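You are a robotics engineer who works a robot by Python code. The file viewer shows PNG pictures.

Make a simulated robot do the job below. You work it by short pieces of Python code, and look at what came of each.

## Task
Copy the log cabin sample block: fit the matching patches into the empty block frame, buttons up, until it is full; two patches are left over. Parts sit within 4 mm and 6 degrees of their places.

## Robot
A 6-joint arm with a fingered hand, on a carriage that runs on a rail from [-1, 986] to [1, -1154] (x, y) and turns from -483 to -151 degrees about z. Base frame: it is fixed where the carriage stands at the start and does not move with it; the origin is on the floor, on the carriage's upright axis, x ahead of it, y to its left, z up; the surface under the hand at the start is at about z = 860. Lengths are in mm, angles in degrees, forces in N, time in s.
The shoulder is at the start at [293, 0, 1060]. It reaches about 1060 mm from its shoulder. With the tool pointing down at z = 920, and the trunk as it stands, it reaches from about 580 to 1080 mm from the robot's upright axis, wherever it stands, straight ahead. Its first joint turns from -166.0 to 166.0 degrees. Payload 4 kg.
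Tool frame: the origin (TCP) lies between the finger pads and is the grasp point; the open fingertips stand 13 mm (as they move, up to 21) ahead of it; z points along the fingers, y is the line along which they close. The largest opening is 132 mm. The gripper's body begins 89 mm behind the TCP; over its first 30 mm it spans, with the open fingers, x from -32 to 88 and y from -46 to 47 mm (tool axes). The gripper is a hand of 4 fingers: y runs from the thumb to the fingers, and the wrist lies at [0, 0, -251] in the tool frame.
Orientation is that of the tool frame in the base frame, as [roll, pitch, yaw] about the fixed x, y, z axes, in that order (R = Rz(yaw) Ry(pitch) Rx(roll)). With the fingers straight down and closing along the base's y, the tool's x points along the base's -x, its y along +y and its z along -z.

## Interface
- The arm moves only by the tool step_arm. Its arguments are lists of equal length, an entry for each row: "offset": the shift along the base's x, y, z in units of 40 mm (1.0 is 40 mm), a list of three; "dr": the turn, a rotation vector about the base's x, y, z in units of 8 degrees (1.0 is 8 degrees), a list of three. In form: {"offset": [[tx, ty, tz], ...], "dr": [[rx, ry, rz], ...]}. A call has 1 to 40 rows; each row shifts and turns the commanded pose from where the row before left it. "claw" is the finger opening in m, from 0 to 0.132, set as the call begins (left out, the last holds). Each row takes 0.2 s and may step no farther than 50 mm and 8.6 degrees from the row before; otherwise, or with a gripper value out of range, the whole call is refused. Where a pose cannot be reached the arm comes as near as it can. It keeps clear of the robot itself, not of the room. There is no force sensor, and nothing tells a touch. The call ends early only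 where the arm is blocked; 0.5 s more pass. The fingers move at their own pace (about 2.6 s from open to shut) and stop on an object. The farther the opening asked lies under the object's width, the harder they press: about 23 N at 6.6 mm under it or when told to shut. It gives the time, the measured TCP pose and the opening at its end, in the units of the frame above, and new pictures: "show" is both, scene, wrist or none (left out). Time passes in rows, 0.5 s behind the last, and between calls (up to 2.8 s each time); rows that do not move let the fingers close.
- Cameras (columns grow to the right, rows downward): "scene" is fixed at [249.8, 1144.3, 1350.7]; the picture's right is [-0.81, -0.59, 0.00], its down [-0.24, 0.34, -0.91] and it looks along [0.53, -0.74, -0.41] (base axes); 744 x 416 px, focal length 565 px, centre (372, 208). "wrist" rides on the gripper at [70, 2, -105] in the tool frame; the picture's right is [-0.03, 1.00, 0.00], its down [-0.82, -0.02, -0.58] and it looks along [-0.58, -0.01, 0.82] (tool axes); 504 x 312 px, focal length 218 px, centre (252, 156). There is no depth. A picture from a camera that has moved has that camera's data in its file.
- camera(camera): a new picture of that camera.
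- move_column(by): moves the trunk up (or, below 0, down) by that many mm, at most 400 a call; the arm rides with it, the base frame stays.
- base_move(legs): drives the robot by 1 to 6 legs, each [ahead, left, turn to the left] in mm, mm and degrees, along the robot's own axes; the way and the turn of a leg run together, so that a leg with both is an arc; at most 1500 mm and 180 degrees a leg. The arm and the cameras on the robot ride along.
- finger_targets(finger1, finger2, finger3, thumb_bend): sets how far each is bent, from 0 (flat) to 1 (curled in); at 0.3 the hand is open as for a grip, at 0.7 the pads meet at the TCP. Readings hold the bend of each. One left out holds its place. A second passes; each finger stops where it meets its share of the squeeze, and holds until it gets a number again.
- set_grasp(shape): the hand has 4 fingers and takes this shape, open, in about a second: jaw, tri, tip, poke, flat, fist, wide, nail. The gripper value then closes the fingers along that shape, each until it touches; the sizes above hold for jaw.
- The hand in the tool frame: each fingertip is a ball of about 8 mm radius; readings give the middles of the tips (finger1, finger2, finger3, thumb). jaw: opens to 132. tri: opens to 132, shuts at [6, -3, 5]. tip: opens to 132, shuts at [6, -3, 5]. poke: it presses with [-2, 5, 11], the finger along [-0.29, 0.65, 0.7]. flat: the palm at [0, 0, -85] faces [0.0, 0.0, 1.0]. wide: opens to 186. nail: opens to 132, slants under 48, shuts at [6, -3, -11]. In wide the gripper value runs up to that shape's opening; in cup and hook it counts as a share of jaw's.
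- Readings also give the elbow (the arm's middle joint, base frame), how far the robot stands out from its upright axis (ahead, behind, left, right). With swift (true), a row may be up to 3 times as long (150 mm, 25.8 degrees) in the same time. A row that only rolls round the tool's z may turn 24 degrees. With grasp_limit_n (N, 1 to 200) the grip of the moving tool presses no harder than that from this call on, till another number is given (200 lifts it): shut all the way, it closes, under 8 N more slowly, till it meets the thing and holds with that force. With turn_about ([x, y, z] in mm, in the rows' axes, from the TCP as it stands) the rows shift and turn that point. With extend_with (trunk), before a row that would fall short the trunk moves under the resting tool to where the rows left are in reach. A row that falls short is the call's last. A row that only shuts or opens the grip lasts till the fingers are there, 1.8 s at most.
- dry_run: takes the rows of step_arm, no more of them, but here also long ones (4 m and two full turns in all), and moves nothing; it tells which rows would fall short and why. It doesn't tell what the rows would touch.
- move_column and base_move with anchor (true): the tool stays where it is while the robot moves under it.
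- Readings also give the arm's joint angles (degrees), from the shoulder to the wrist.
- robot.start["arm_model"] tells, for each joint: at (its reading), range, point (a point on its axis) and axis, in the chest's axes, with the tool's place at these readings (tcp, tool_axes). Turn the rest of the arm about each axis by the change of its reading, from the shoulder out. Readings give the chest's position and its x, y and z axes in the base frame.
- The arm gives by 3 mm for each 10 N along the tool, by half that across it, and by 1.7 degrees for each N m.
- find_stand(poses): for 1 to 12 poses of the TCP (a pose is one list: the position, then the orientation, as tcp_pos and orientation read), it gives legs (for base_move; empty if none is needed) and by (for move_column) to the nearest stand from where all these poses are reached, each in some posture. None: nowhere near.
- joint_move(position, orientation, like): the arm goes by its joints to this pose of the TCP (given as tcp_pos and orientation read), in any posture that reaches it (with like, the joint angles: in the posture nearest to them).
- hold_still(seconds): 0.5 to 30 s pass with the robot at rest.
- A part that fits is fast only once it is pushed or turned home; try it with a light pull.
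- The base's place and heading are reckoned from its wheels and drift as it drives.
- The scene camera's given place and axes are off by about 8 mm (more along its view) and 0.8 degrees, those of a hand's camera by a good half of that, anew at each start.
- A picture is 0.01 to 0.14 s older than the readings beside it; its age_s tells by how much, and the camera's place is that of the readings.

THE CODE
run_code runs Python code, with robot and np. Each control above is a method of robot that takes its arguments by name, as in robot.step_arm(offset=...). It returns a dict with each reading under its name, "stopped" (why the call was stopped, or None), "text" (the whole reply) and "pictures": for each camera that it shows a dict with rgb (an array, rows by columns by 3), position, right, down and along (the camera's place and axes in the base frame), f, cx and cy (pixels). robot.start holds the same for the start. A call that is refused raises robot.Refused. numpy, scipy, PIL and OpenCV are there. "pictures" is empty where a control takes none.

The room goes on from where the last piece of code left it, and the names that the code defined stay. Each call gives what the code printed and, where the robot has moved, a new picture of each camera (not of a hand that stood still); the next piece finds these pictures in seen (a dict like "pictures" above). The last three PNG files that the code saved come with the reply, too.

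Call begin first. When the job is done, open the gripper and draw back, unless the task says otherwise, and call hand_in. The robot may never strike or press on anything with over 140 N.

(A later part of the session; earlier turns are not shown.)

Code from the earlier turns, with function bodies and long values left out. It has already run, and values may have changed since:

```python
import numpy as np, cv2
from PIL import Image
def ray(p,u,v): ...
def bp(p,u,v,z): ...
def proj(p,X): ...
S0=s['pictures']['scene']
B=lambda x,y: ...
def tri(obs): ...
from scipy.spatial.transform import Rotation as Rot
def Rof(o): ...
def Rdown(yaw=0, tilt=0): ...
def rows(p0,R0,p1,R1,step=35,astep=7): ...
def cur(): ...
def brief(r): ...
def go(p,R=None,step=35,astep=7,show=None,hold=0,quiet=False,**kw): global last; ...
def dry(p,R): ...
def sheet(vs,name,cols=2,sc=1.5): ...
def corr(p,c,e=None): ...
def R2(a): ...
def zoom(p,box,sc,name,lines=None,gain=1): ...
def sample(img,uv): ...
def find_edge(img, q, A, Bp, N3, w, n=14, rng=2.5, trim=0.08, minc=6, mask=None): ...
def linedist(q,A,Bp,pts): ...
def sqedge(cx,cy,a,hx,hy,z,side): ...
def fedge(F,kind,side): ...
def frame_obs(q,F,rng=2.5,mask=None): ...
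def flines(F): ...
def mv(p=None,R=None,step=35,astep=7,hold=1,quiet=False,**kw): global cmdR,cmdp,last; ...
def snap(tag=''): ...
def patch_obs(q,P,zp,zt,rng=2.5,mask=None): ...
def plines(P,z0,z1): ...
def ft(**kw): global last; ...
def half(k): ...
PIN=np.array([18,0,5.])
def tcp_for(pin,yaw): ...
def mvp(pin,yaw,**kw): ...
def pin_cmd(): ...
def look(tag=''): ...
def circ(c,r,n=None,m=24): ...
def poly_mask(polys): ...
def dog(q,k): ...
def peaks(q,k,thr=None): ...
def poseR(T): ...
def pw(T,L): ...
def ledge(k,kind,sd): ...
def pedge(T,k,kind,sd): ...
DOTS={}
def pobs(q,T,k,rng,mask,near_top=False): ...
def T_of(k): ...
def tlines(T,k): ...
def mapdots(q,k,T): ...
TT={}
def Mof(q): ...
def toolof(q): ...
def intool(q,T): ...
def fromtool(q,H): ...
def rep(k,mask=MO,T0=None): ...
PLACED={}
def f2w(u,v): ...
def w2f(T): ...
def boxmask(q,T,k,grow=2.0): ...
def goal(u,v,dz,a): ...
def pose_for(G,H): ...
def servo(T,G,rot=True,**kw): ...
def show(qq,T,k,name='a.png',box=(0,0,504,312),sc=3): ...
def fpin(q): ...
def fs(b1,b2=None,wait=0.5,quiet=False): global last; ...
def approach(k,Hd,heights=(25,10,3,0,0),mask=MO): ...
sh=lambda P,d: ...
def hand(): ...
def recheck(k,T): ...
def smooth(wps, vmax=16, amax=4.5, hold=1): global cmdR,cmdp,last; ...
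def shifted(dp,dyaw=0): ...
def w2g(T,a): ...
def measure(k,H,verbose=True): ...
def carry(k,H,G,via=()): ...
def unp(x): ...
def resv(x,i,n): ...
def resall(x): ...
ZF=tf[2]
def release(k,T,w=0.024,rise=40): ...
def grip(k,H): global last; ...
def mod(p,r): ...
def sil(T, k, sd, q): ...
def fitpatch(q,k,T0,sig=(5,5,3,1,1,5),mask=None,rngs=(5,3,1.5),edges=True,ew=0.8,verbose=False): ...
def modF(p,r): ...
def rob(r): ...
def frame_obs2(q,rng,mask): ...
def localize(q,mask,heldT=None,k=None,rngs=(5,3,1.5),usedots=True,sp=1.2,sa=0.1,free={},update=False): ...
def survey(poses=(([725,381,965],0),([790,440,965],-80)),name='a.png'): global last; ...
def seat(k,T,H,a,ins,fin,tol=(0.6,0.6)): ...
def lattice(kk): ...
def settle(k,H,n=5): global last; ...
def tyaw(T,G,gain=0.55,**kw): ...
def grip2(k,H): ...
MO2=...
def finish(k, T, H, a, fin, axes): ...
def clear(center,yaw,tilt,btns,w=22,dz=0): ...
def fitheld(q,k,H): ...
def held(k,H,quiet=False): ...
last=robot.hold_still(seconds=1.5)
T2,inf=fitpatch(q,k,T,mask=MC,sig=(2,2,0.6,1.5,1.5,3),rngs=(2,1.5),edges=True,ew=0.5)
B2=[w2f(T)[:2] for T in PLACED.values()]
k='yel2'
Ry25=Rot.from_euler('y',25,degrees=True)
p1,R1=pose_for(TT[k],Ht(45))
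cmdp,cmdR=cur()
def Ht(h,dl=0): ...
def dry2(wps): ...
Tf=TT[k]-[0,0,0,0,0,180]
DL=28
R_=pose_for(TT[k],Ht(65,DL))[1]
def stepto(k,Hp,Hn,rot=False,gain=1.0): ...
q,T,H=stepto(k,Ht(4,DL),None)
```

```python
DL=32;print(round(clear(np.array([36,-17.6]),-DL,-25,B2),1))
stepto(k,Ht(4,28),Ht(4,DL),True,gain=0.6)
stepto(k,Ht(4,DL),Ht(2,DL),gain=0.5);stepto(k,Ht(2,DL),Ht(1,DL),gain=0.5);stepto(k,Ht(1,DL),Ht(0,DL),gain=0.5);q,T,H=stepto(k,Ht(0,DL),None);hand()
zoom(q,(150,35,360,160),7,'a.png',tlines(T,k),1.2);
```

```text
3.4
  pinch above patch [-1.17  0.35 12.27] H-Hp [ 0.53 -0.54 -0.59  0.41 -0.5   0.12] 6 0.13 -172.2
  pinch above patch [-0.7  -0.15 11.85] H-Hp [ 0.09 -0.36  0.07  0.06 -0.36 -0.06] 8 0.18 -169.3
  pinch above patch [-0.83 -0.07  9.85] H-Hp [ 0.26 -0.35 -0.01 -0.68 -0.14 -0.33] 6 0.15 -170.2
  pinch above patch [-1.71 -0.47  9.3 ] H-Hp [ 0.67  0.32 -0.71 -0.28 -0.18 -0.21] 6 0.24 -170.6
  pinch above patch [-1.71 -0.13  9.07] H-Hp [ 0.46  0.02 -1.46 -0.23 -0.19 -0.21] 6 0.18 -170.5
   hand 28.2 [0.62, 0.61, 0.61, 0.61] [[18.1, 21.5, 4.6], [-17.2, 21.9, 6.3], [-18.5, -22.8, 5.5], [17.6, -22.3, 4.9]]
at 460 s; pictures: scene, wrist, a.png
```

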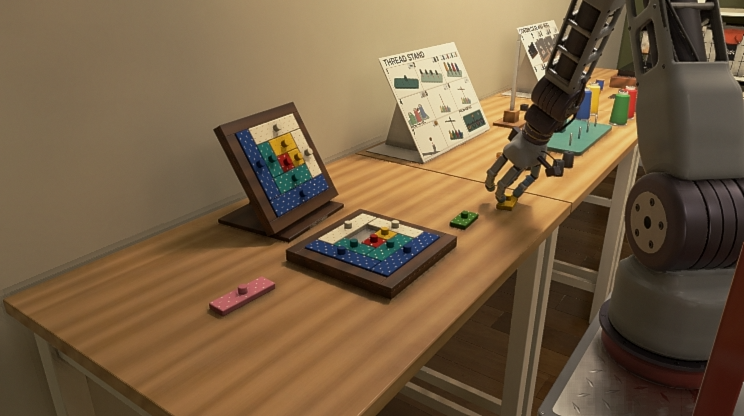

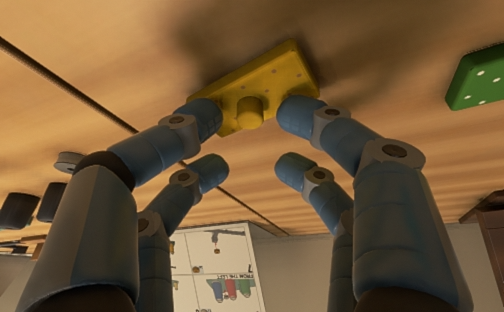

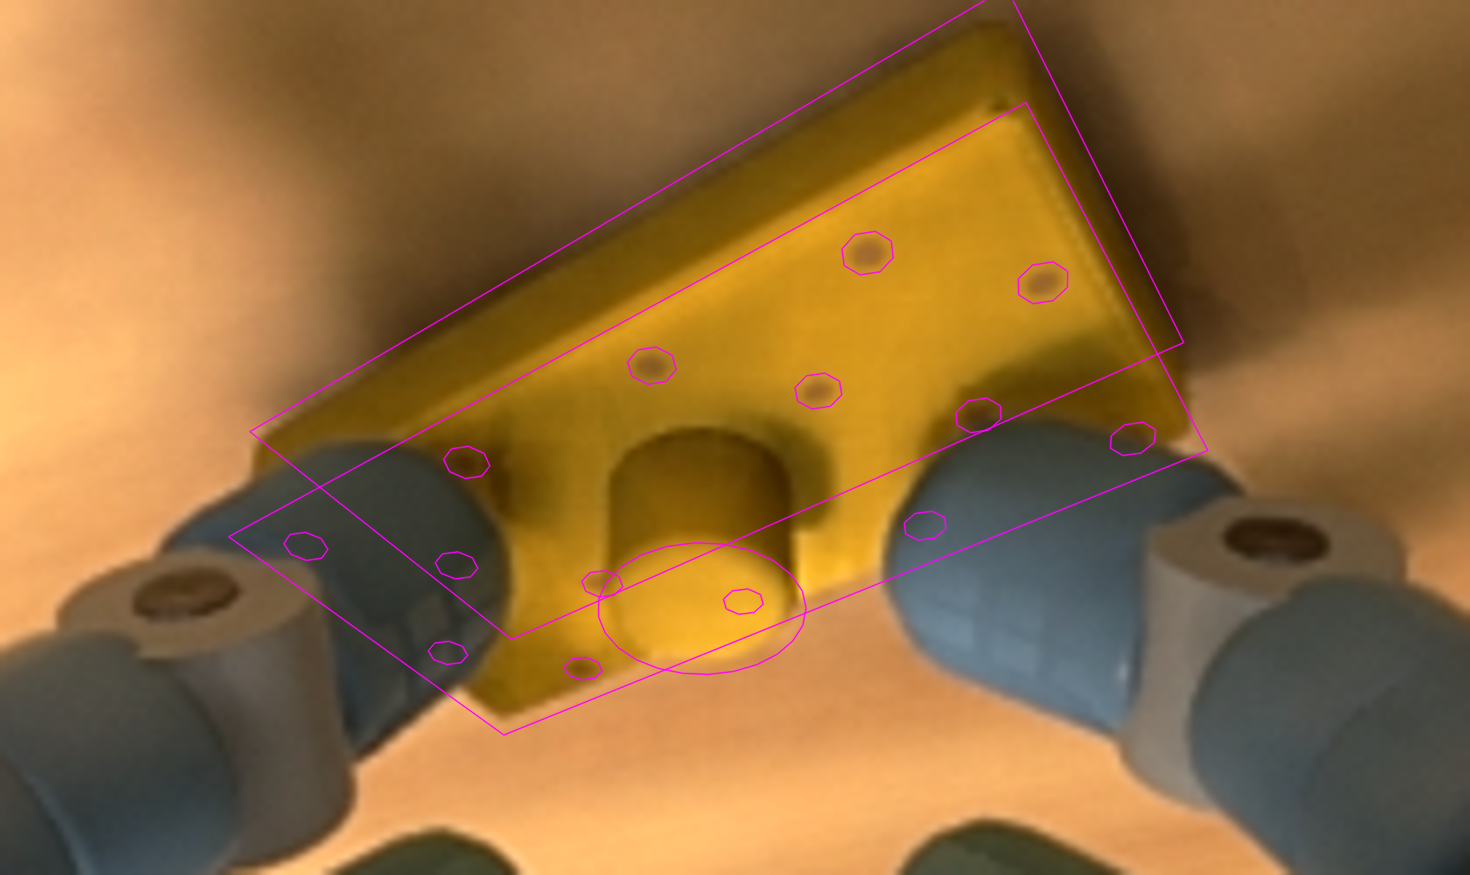

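```python
fw=np.r_[R2(TT[k][5]-DL)@[1,0],0]
mv(cmdp+[0,0,2.2],step=1,hold=1,quiet=True);mv(cmdp+2.2*fw,step=1,hold=1,quiet=True);mv(cmdp+[0,0,-0.5],step=1,hold=2,quiet=True)
q,T,H=stepto(k,H+np.r_[Ry25.apply([-2.2,0,-0.4]),0,0,0],None);ims=[zoom(q,(170,35,340,160),4.4,None,tlines(T,k),1.3)]
print(H.round(2));Hpre=H.copy()
q,T,H,ok=grip2(k,H);print(ok)
ims.append(zoom(q,(170,35,340,160),4.4,None,tlines(T,k),1.3));Image.fromarray(np.hstack(ims)).save('a.png')
p0,R0=toolof(q);print('pinch above patch',(p0+R0.apply(PIN)-T[:3]).round(2),T.round(2))
```

```text
pinch above patch [ 2.04 -1.22  8.89] H-Hp [-1.29 -0.27  1.26  0.18 -0.24 -0.03] 8 0.19 -169.7
[-5.91  0.35 -7.05 13.83 20.57 34.34]
  held [-5.48  0.13 -7.07 13.62 21.02 34.24] {'nd': 6, 'rd': 0.08, 'e': []} [0.67, 0.7, 0.7, 0.65] 12.8
  held [-5.64  0.04 -7.23 13.74 21.62 33.49] {'nd': 6, 'rd': 0.11, 'e': []} [0.67, 0.71, 0.7, 0.66] 11.9
  held [-5.65  0.02 -7.13 13.58 21.7  33.43] {'nd': 6, 'rd': 0.07, 'e': []} [0.67, 0.71, 0.7, 0.66] 11.9
  held [-5.58  0.07 -7.31 13.66 21.54 33.49] {'nd': 6, 'rd': 0.07, 'e': []} [0.67, 0.71, 0.7, 0.66] 11.9
  held [-5.59  0.04 -7.37 13.7  21.59 33.48] {'nd': 6, 'rd': 0.06, 'e': []} [0.67, 0.71, 0.7, 0.66] 11.9
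   hand 11.9 [0.67, 0.71, 0.7, 0.66] [[18.6, 13.4, 4.2], [-18.1, 7.7, 3.6], [-17.4, -9.1, 3.7], [17.5, -14.1, 5.0]]
True
pinch above patch [ 1.73 -0.82  9.04] [678.04  12.69 878.68   0.72  -0.25  10.32]
at 472 s; pictures: scene, wrist, a.png
```

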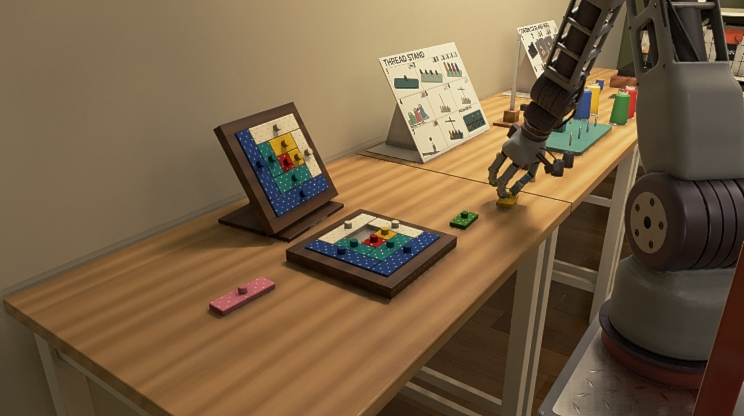

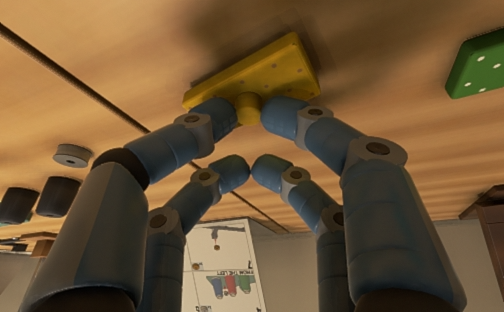

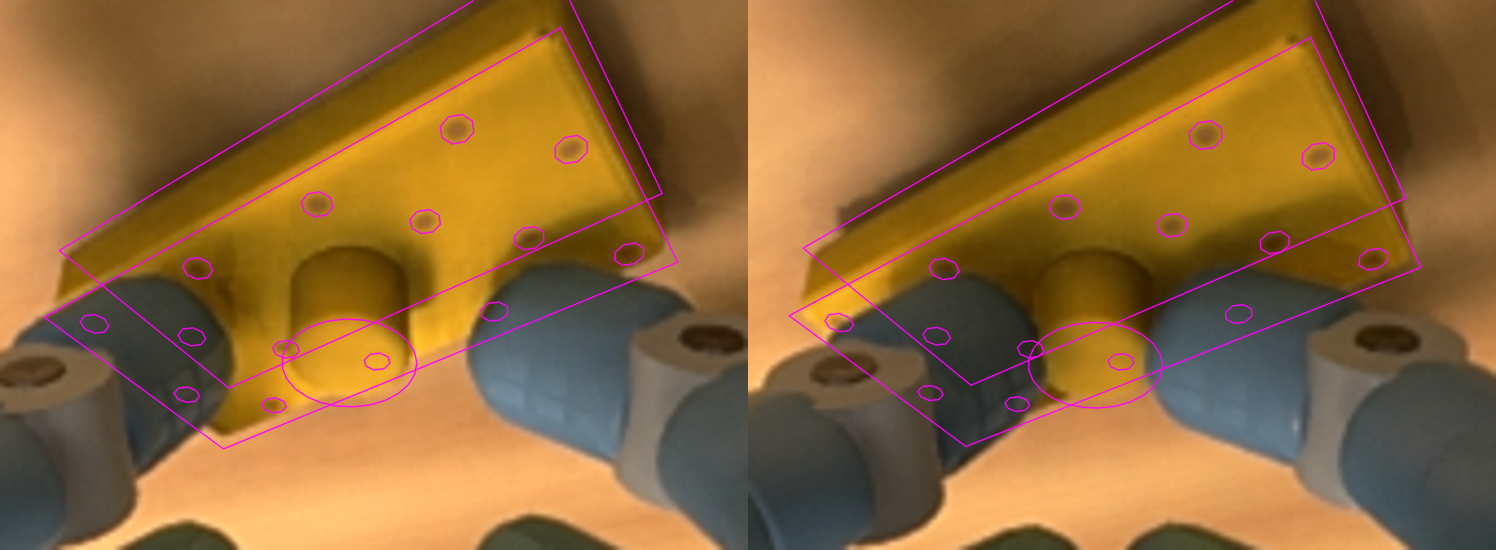

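```python
for dp,dy in[([25,20,0],-4),([0,-15,0],0),([20,20,0],-4)]:
    smooth([shifted(dp,dy)]);q,T,H=held(k,H)
q,T,H,ok=settle(k,H);hand();print(ok,T.round(2))
```

```text
held [-5.59  0.   -7.24 13.26 21.48 33.14] {'nd': 6, 'rd': 0.05, 'e': []} [0.67, 0.71, 0.7, 0.66] 11.9
  held [-5.6   0.01 -7.24 13.39 21.53 33.19] {'nd': 6, 'rd': 0.07, 'e': []} [0.67, 0.71, 0.7, 0.66] 11.9
  held [-5.59  0.03 -7.37 13.58 21.46 33.23] {'nd': 6, 'rd': 0.07, 'e': []} [0.67, 0.71, 0.7, 0.66] 11.9
  held [-5.54  0.04 -7.39 13.47 21.28 33.17] {'nd': 6, 'rd': 0.1, 'e': []} [0.67, 0.71, 0.7, 0.66] 11.9
   hand 11.9 [0.67, 0.71, 0.7, 0.66] [[18.6, 13.4, 4.2], [-18.1, 7.7, 3.6], [-17.4, -9.1, 3.7], [17.5, -14.1, 5.0]]
True [721.98  36.15 879.36   0.49  -0.4    2.  ]
at 477 s; pictures: scene, wrist
```

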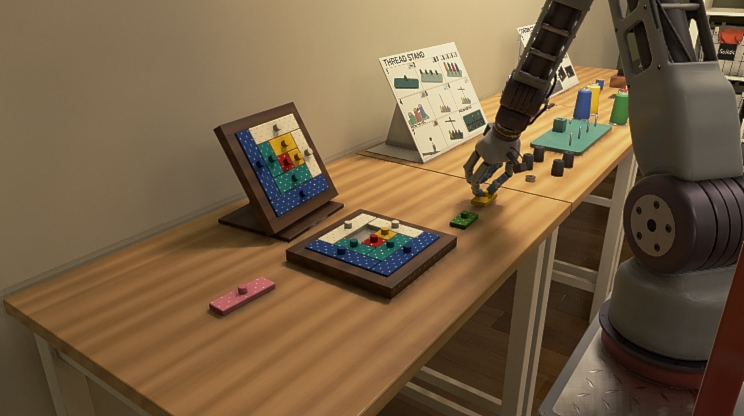

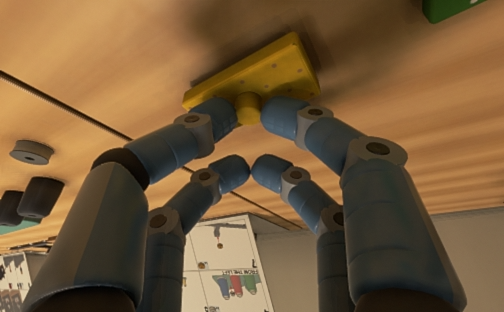

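```python
G=goal(36,-17.6,30,0);print(dry2([shifted([0,0,42]),pose_for(G,H),pose_for(goal(36,-17.6,0,0),H)]))
carry(k,H,G);qq,T,H=measure(k,H)
tyaw(T,goal(36,-17.6,16,0),step=5);qq,T,H=measure(k,H);show(qq,T,k);
```

```text
every row is in reach
  in frame [ 38.14 -18.17  29.23  -0.44  -0.08  -0.58] H [-5.65  0.35 -8.53 12.78 21.4  32.28] [0.66, 0.69, 0.68, 0.67] 9.9 t 484.5
     e [ 0.14  1.   -0.04 -0.05 -0.01  0.01] [('ot0', 26, 0.01), ('ot3', 20, -0.01), ('blue4', 8, 0.07, [18.1, 72.67, -90.02]), ('cream4', 6, 0.1, [72.48, -18.32, 0.12]), ('cream3', 13, 0.28, [-0.82, -72.28, -90.04]), ('teal2', 5, 0.08, [17.23, 37.18, -89.97]), ('red', 2, 0.12, [-1.21, 0.86, -0.22]), ('yel1', 4, 0.14, [-0.57, -36.21, 0.1])]
  in frame [ 37.04 -17.12  16.01  -0.38   0.28  -0.76] H [-5.69  0.28 -8.37 12.79 21.78 32.18] [0.67, 0.7, 0.7, 0.66] 9.8 t 486.0
     e [ 0.8  -0.35 -1.66 -0.1   0.01  0.05] [('ot0', 19, 0.05), ('ot3', 17, 0.03), ('blue4', 8, 0.08, [18.1, 72.64, -90.0]), ('cream4', 6, 0.12, [72.45, -18.33, 0.12]), ('cream3', 12, 0.28, [-0.82, -72.3, -90.06]), ('teal2', 5, 0.17, [17.23, 37.26, -89.99]), ('red', 3, 0.38, [-1.21, 0.93, -0.24]), ('yel1', 4, 0.12, [-0.6, -36.23, 0.1])]
at 486 s; pictures: scene, wrist, a.png
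```

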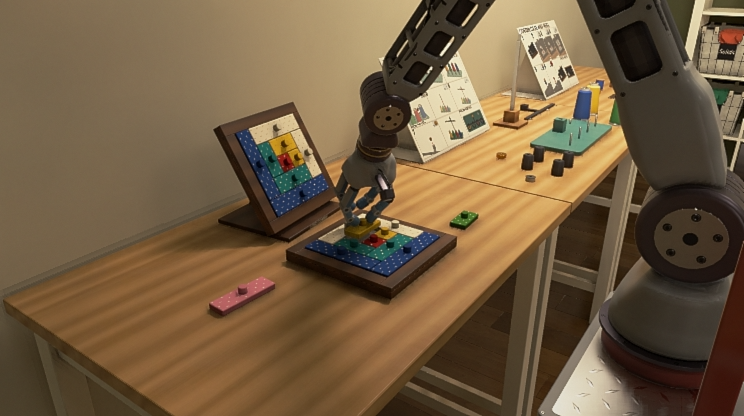

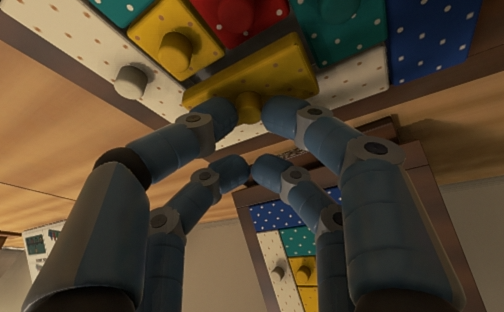

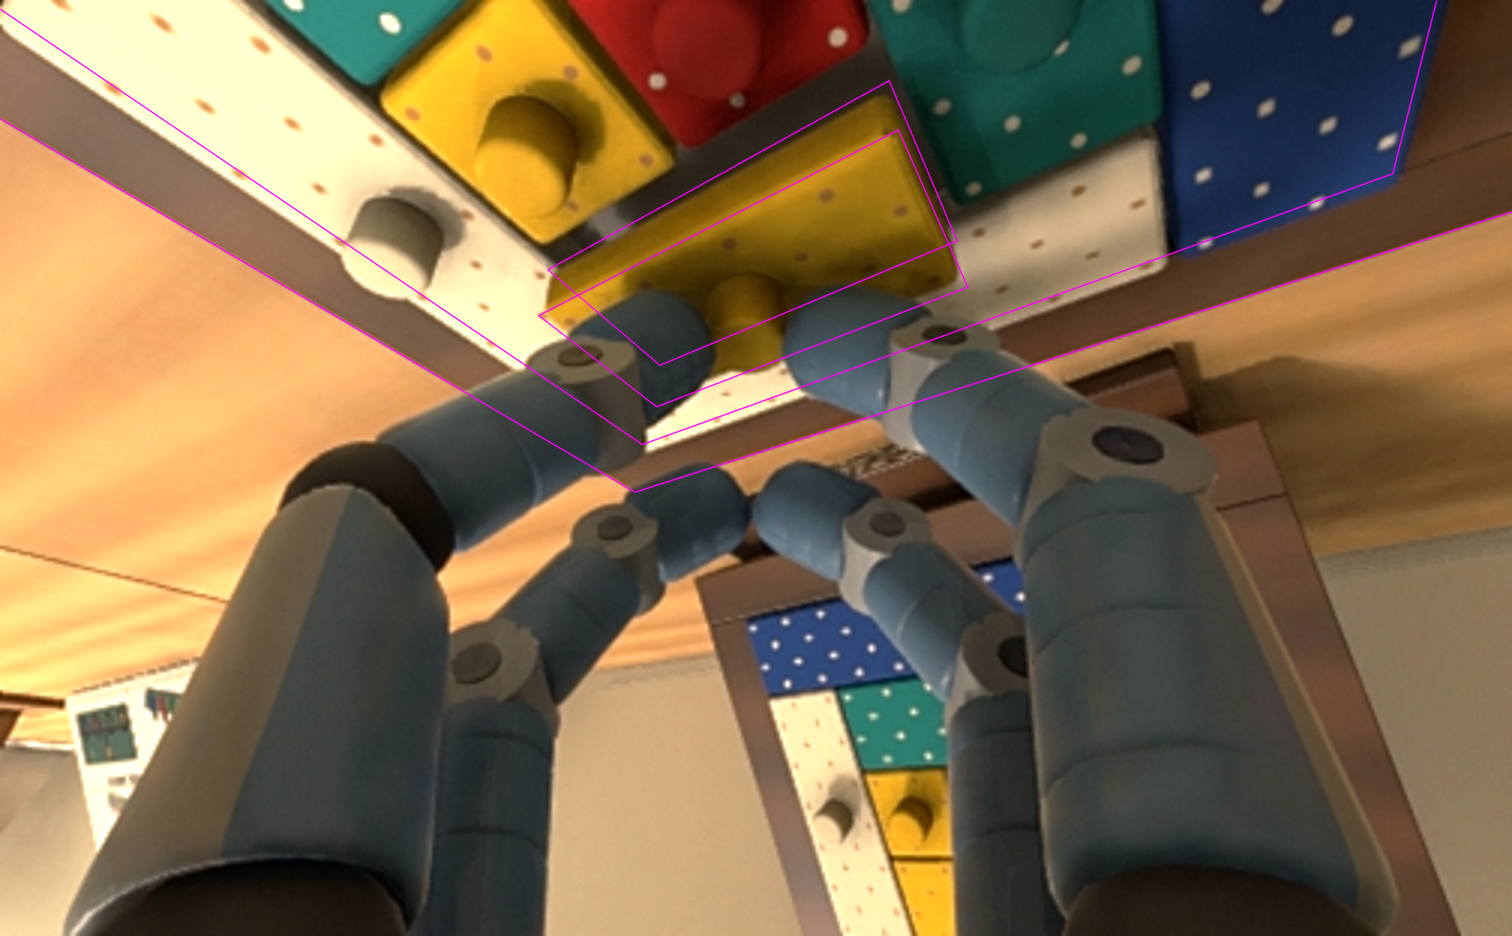

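```python
qq,T,H=seat(k,T,H,0,(35.85,-17.6),(36.0,-17.7),tol=(0.5,0.6))
```

```text
in frame [ 36.53 -17.83  13.65  -1.41   0.25  -0.33] H [-5.67  0.29 -8.66 11.59 21.98 31.57] [0.66, 0.69, 0.68, 0.67] 9.9 t 487.1
  in frame [ 35.81 -18.08  14.18  -0.16   0.21  -0.11] H [-5.68  0.3  -8.76 11.57 21.97 31.54] [0.66, 0.69, 0.68, 0.67] 10.1 t 488.1
  in frame [ 34.87 -16.7   11.85  -0.2    0.46  -0.15] H [-5.72  0.27 -8.61 11.49 22.18 31.51] [0.66, 0.69, 0.68, 0.67] 10.1 t 489.0
  in frame [ 35.76 -17.95   7.83  -1.06   1.17  -0.66] H [-5.63  0.12 -8.85 10.43 23.07 31.04] [0.66, 0.69, 0.68, 0.67] 10.1 t 489.9
  in frame [ 35.68 -17.74   5.45  -0.24   0.27   0.32] H [-5.62  0.27 -8.76 11.39 22.   31.45] [0.66, 0.69, 0.68, 0.67] 10.1 t 490.8
  in frame [ 35.77 -17.9    1.52  -0.95   0.87  -0.09] H [-5.6   0.18 -8.76 10.61 22.71 31.14] [0.66, 0.69, 0.68, 0.67] 10.1 t 491.7
  in frame [ 35.98 -17.94   1.52  -1.     0.61  -0.24] H [-5.54  0.15 -8.98 10.47 22.51 30.92] [0.66, 0.69, 0.68, 0.67] 10.1 t 492.4
     e [ 0.09 -0.29  0.08 -0.09  0.1   0.13] [('ot0', 13, 0.16), ('ot3', 13, 0.04), ('blue4', 7, 0.08, [18.08, 72.67, -90.06]), ('cream4', 8, 0.14, [72.51, -18.31, 0.11]), ('cream3', 8, 0.13, [-0.76, -72.24, -90.06]), ('teal3', 1, 0.05, [-37.22, 0.5, -0.07]), ('teal2', 5, 0.14, [17.28, 37.14, -89.96]), ('red', 2, 0.58, [-1.43, 0.88, -0.24]), ('yel1', 3, 0.17, [-0.5, -36.17, 0.09])]
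at 492 s; pictures: scene, wrist, a.png
```

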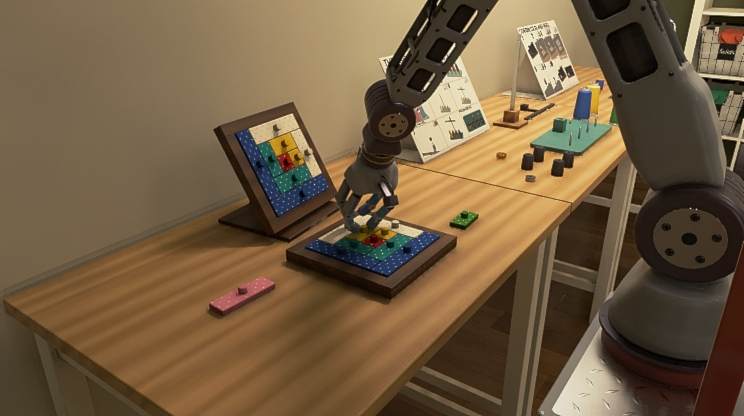

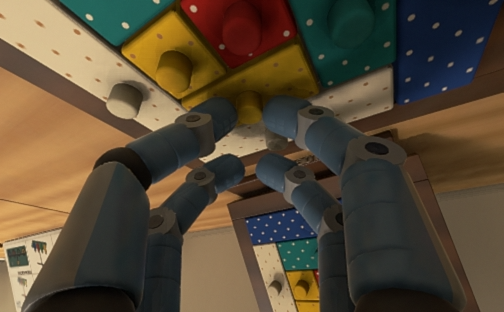

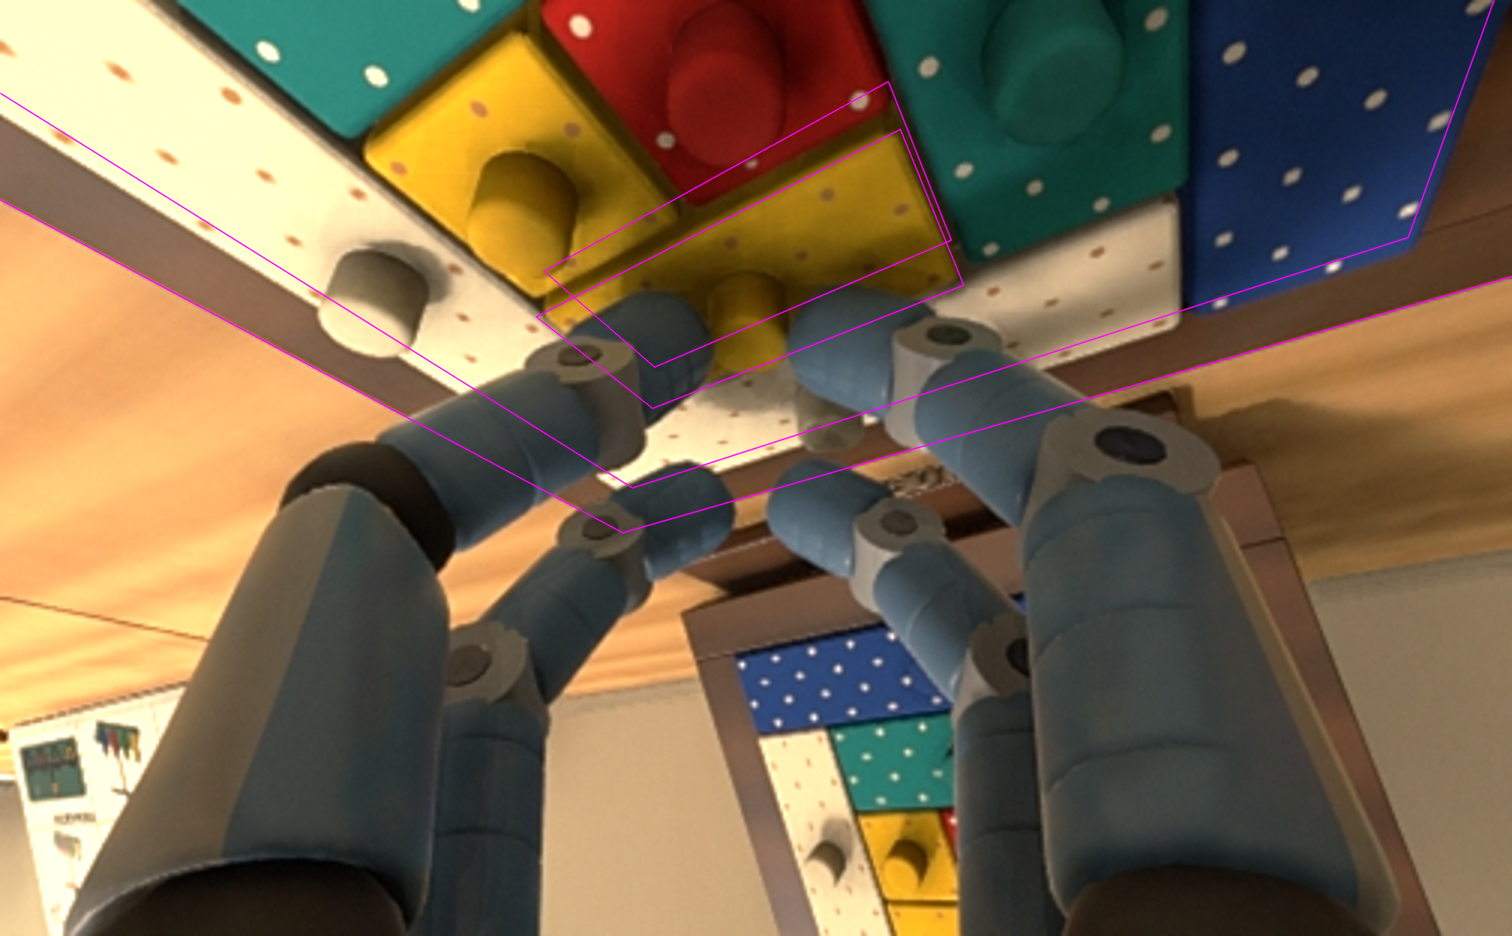

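```python
mv(cmdp+[0,0,-1.3],step=1,hold=2,quiet=True);qq,T,H=measure(k,H,False)
qq,T=release(k,T,w=0.022)
PLACED[k][2:5]=[ZF,0,0]
sv=survey(poses=(([735,381,965],0),([790,440,965],-80)))
```

```text
in frame [ 36.76 -17.02   0.17   0.01  -0.2    0.02] H [-5.39  0.39 -8.6  11.46 21.6  31.03] [0.66, 0.69, 0.68, 0.67] 10.1 t 493.3
   hand 21.0 [0.63, 0.64, 0.64, 0.64] [[18.0, 19.3, 5.8], [-17.7, 19.2, 4.8], [-18.3, -18.8, 5.1], [17.4, -19.4, 5.9]]
[ 1.25  0.82  0.13 -0.03 -0.01  0.01] [('ot0', 27, -0.0), ('ot1', 8, 0.01), ('ot3', 18, 0.02), ('blue4', 8, 0.08, [18.1, 72.67, -90.04]), ('cream4', 17, 0.1, [72.46, -18.34, 0.11]), ('cream3', 15, 0.17, [-0.82, -72.31, -90.05]), ('teal2', 4, 0.09, [17.22, 37.21, -89.96]), ('red', 1, 0.05, [-1.21, 0.92, -0.23]), ('yel1', 3, 0.16, [-0.57, -36.26, 0.09])]
placed yel2 [ 37.01 -17.39  -0.3   -0.05   0.13  -0.08] {'nd': 13, 'rd': 0.09, 'e': []}
[ 0.04  0.7   1.51 -0.1   0.04  0.01] [('ot0', 40, -0.01), ('ot1', 33, -0.08), ('ot3', 38, -0.07), ('blue5', 38, 0.11, [-72.56, -0.24, -0.05]), ('blue4', 29, 0.11, [18.14, 72.53, -90.04]), ('cream4', 15, 0.23, [72.59, -18.5, -0.01]), ('cream3', 19, 0.28, [-0.78, -72.45, -90.08]), ('teal3', 22, 0.09, [-37.1, 0.35, -0.06]), ('teal2', 13, 0.1, [17.14, 37.06, -89.99]), ('red', 6, 0.12, [-1.24, 0.76, -0.14]), ('yel1', 2, 0.43, [-0.37, -36.14, 0.22]), ('yel2', 7, 0.39, [37.27, -17.37, -0.25])]
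    blue5 [-72.56  -0.24  -0.05   0.    -0.51  -0.05] 38 0.09
    blue4 [ 17.86  72.35   0.51  -0.24   0.2  -89.94] 29 0.06
    cream4 [ 72.67 -18.48  -0.2   -0.17   2.29  -0.2 ] 15 0.11
    cream3 [ -0.19 -72.99  -1.26   0.84   1.75 -89.69] 19 0.14
    teal3 [-37.15   0.35   0.16  -0.04  -0.77  -0.07] 22 0.06
    teal2 [ 16.7   36.93   0.74  -0.37   0.33 -89.89] 13 0.09
    red [-1.72  0.79  0.94  0.16 -0.13 -0.08] 6 0.06
    yel1 [  0.04 -36.3   -0.92   2.1    1.69   1.11] 2 0.04
    yel2 [ 37.25 -17.41  -0.02   1.91   1.43   0.68] 7 0.43
[ 0.94 -0.16  0.16 -0.02 -0.02 -0.01] [('ot0', 40, -0.05), ('ot2', 37, -0.03), ('ot3', 40, 0.01), ('blue5', 38, 0.09, [-72.55, -0.21, -0.04]), ('blue4', 30, 0.1, [18.13, 72.58, -90.02]), ('cream4', 21, 0.25, [72.49, -18.43, 0.09]), ('cream3', 8, 0.09, [-0.74, -72.33, -89.95]), ('teal3', 22, 0.09, [-37.1, 0.38, -0.09]), ('teal2', 14, 0.14, [17.16, 37.11, -90.03]), ('red', 6, 0.13, [-1.22, 0.81, -0.16]), ('yel2', 4, 0.3, [37.11, -17.37, -0.12])]
    blue5 [-72.54  -0.21   0.     0.07   0.14  -0.06] 38 0.09
    blue4 [ 18.13  72.58  -0.02  -0.02  -0.65 -90.02] 30 0.08
    cream4 [ 73.13 -19.56  -1.82  -0.88   1.54  -0.33] 21 0.16
    cream3 [ -0.69 -71.93   0.41  -0.6    0.09 -90.47] 8 0.06
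    teal3 [-36.92   0.86   0.89   0.44   0.27  -0.18] 22 0.07
    teal2 [ 17.12  37.33   0.58   0.11  -0.59 -89.99] 14 0.08
    red [-1.22  1.19  0.67 -0.28  0.45 -0.29] 6 0.08
    yel1 [ -0.37 -36.14   0.     0.     0.     0.22] 0 None
    yel2 [ 37.35 -18.54  -1.9   -0.85   1.72  -0.41] 4 0.17
at 505 s; pictures: scene, wrist, a.png, b.png
```

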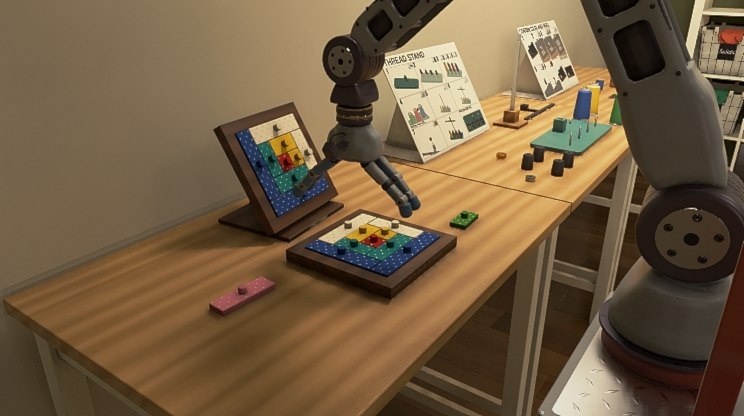

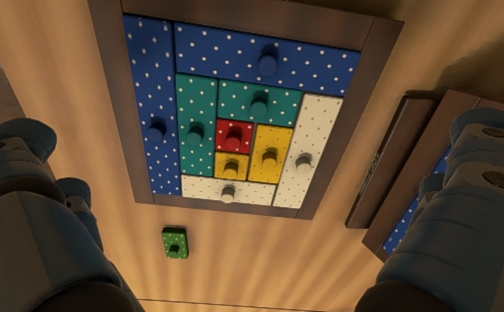

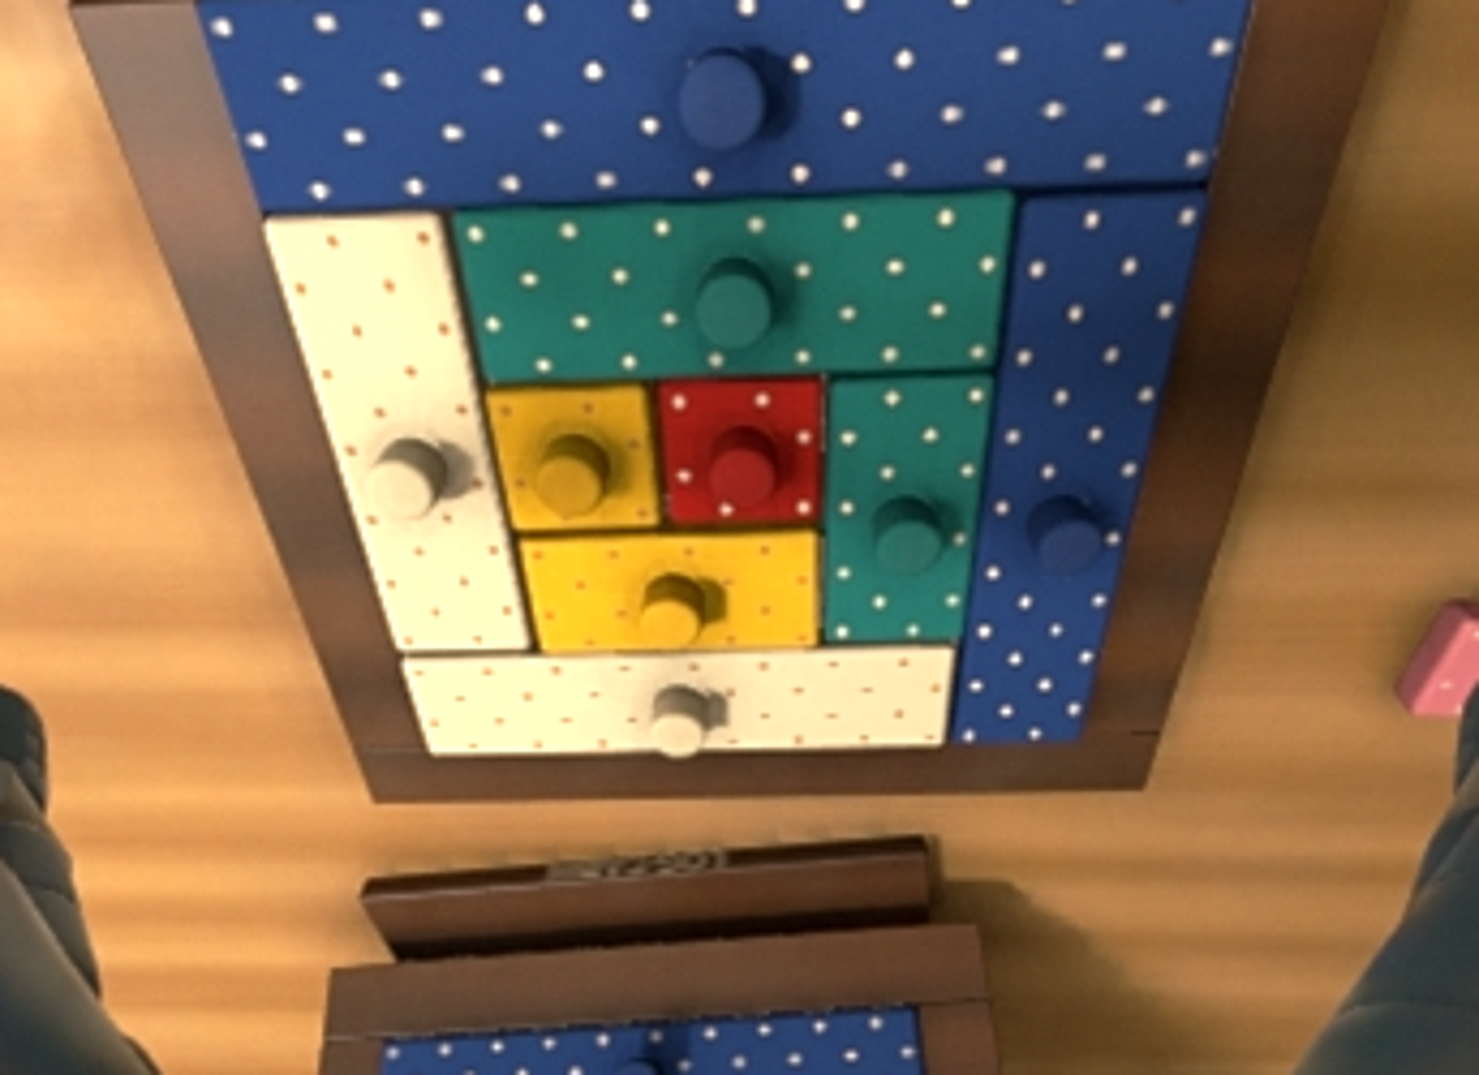

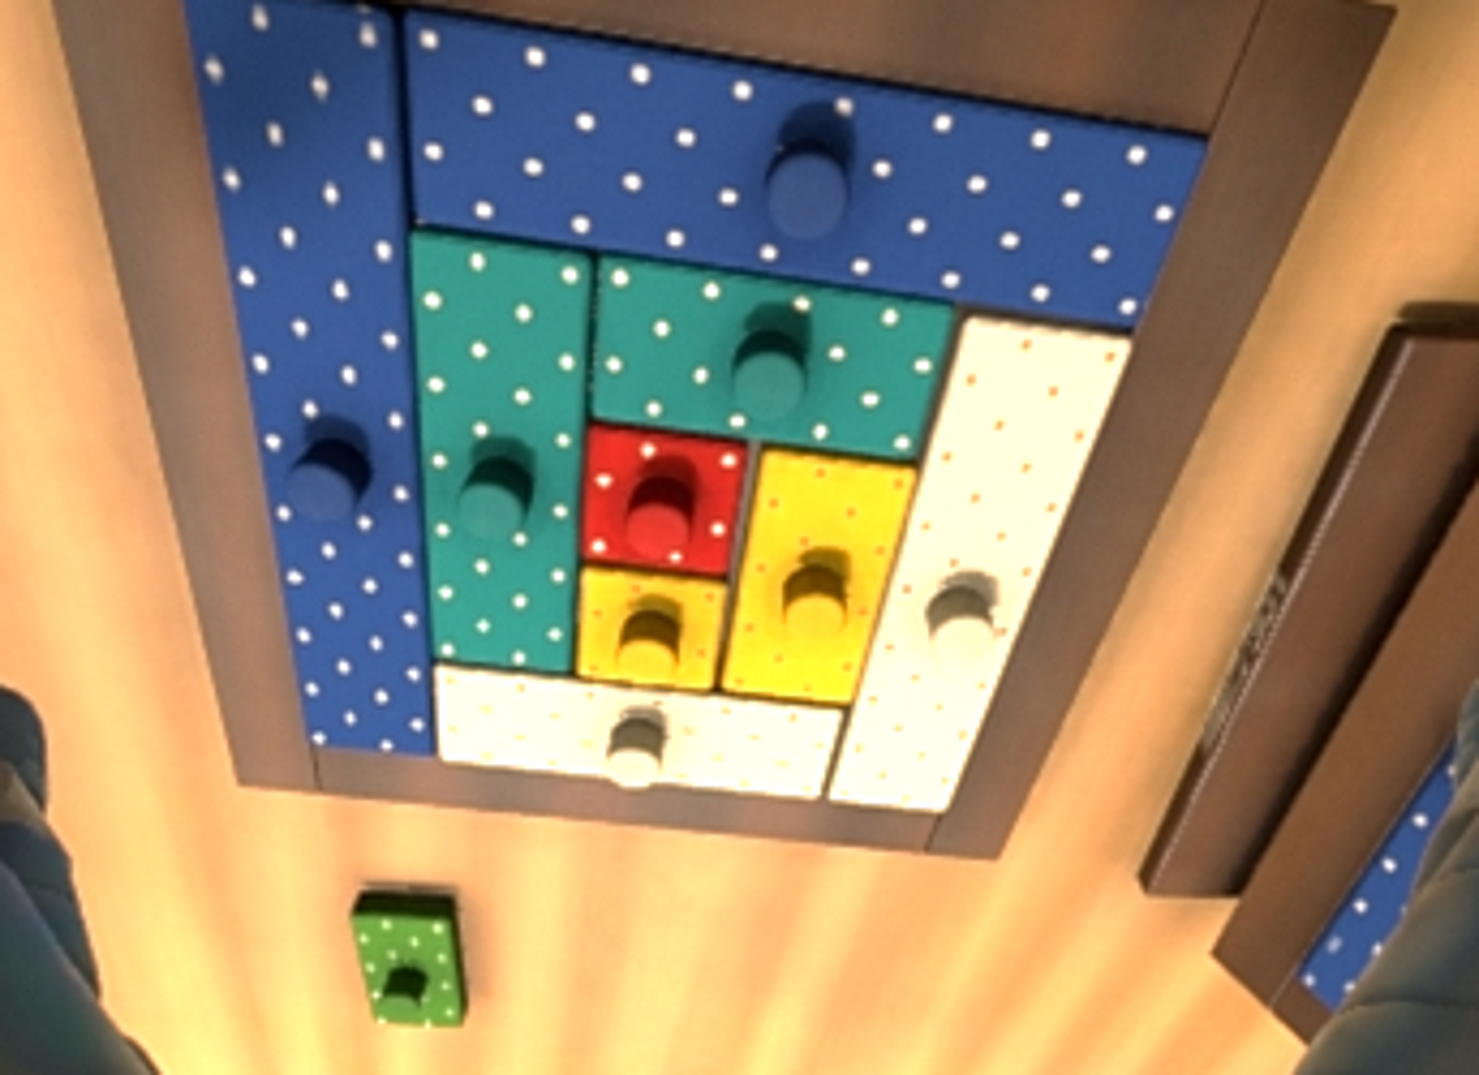

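```python
smooth([tcp_for([740,400,1060],-40),([620,350,1168],Rdown(0))],vmax=35,amax=7,hold=3)
q=look('final');Sx=robot.camera(camera='scene')['pictures']['scene']
a=zoom(q,(170,65,370,312),4,None,None,1.3);Image.fromarray(a).rotate(180).save('a.png')
Image.fromarray(np.vstack([zoom(S0,(170,40,650,330),2.6,None),zoom(Sx,(170,40,650,330),2.6,None)])).save('b.png')
nom={'blue5':(-72,0),'blue4':(18,72),'cream4':(72,-18),'cream3':(0,-72),'teal3':(-36,0),'teal2':(18,36),'red':(0,0),'yel1':(0,-36),'yel2':(36,-18)}
for kk,n in nom.items():
    d=w2f(PLACED[kk]);print(kk,'off',round(float(np.linalg.norm(d[:2]-n)),1),'mm',round((d[5]+45)%90-45,1),'deg')
print(last['tcp_pos'],last['width'])
```

```text
blue5 off 0.6 mm -0.0 deg
blue4 off 0.6 mm -0.0 deg
cream4 off 0.7 mm 0.1 deg
cream3 off 0.8 mm 0.1 deg
teal3 off 1.2 mm -0.1 deg
teal2 off 1.4 mm -0.0 deg
red off 1.5 mm -0.2 deg
yel1 off 0.4 mm 0.2 deg
yel2 off 1.3 mm -0.1 deg
[621.5, 351.5, 1166.7] 185.7
at 509 s; pictures: scene, wrist, a.png, b.png
```

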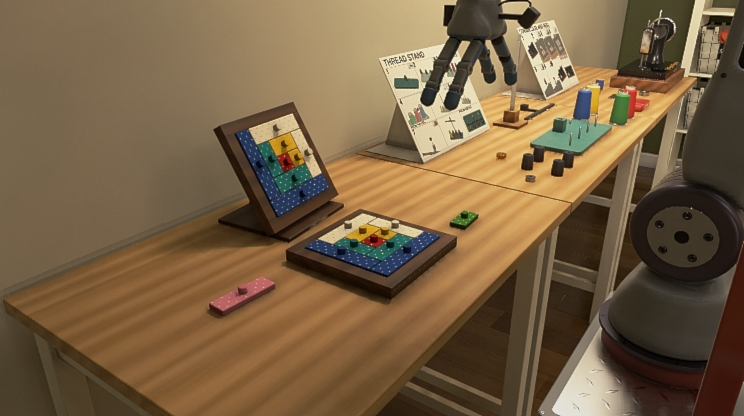

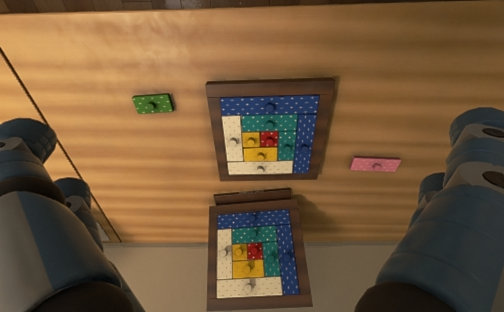

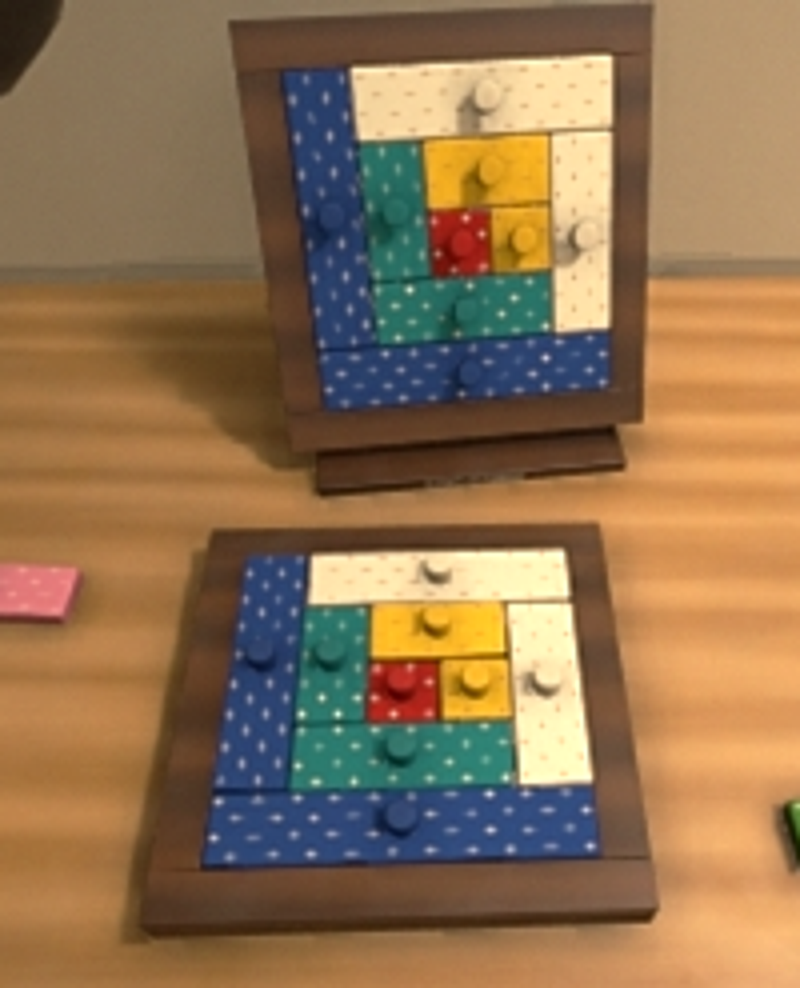

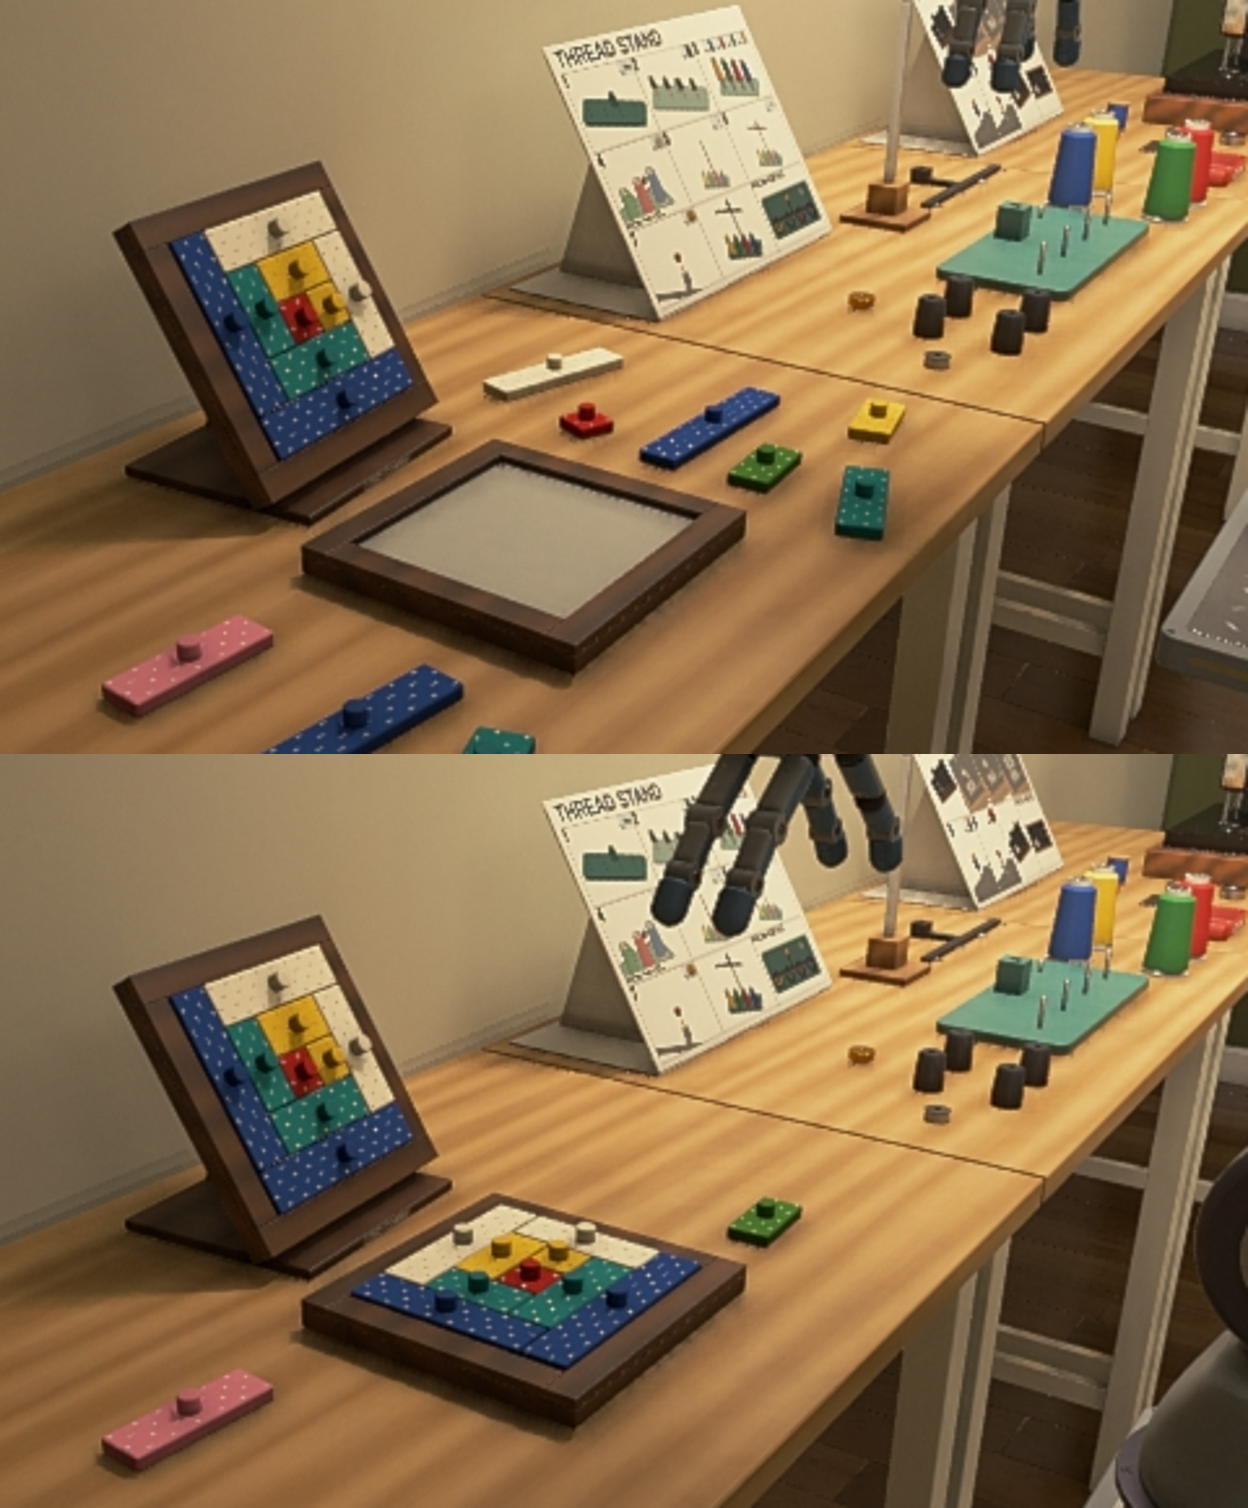

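Request:
hand_in()

```text
Handed in.
```

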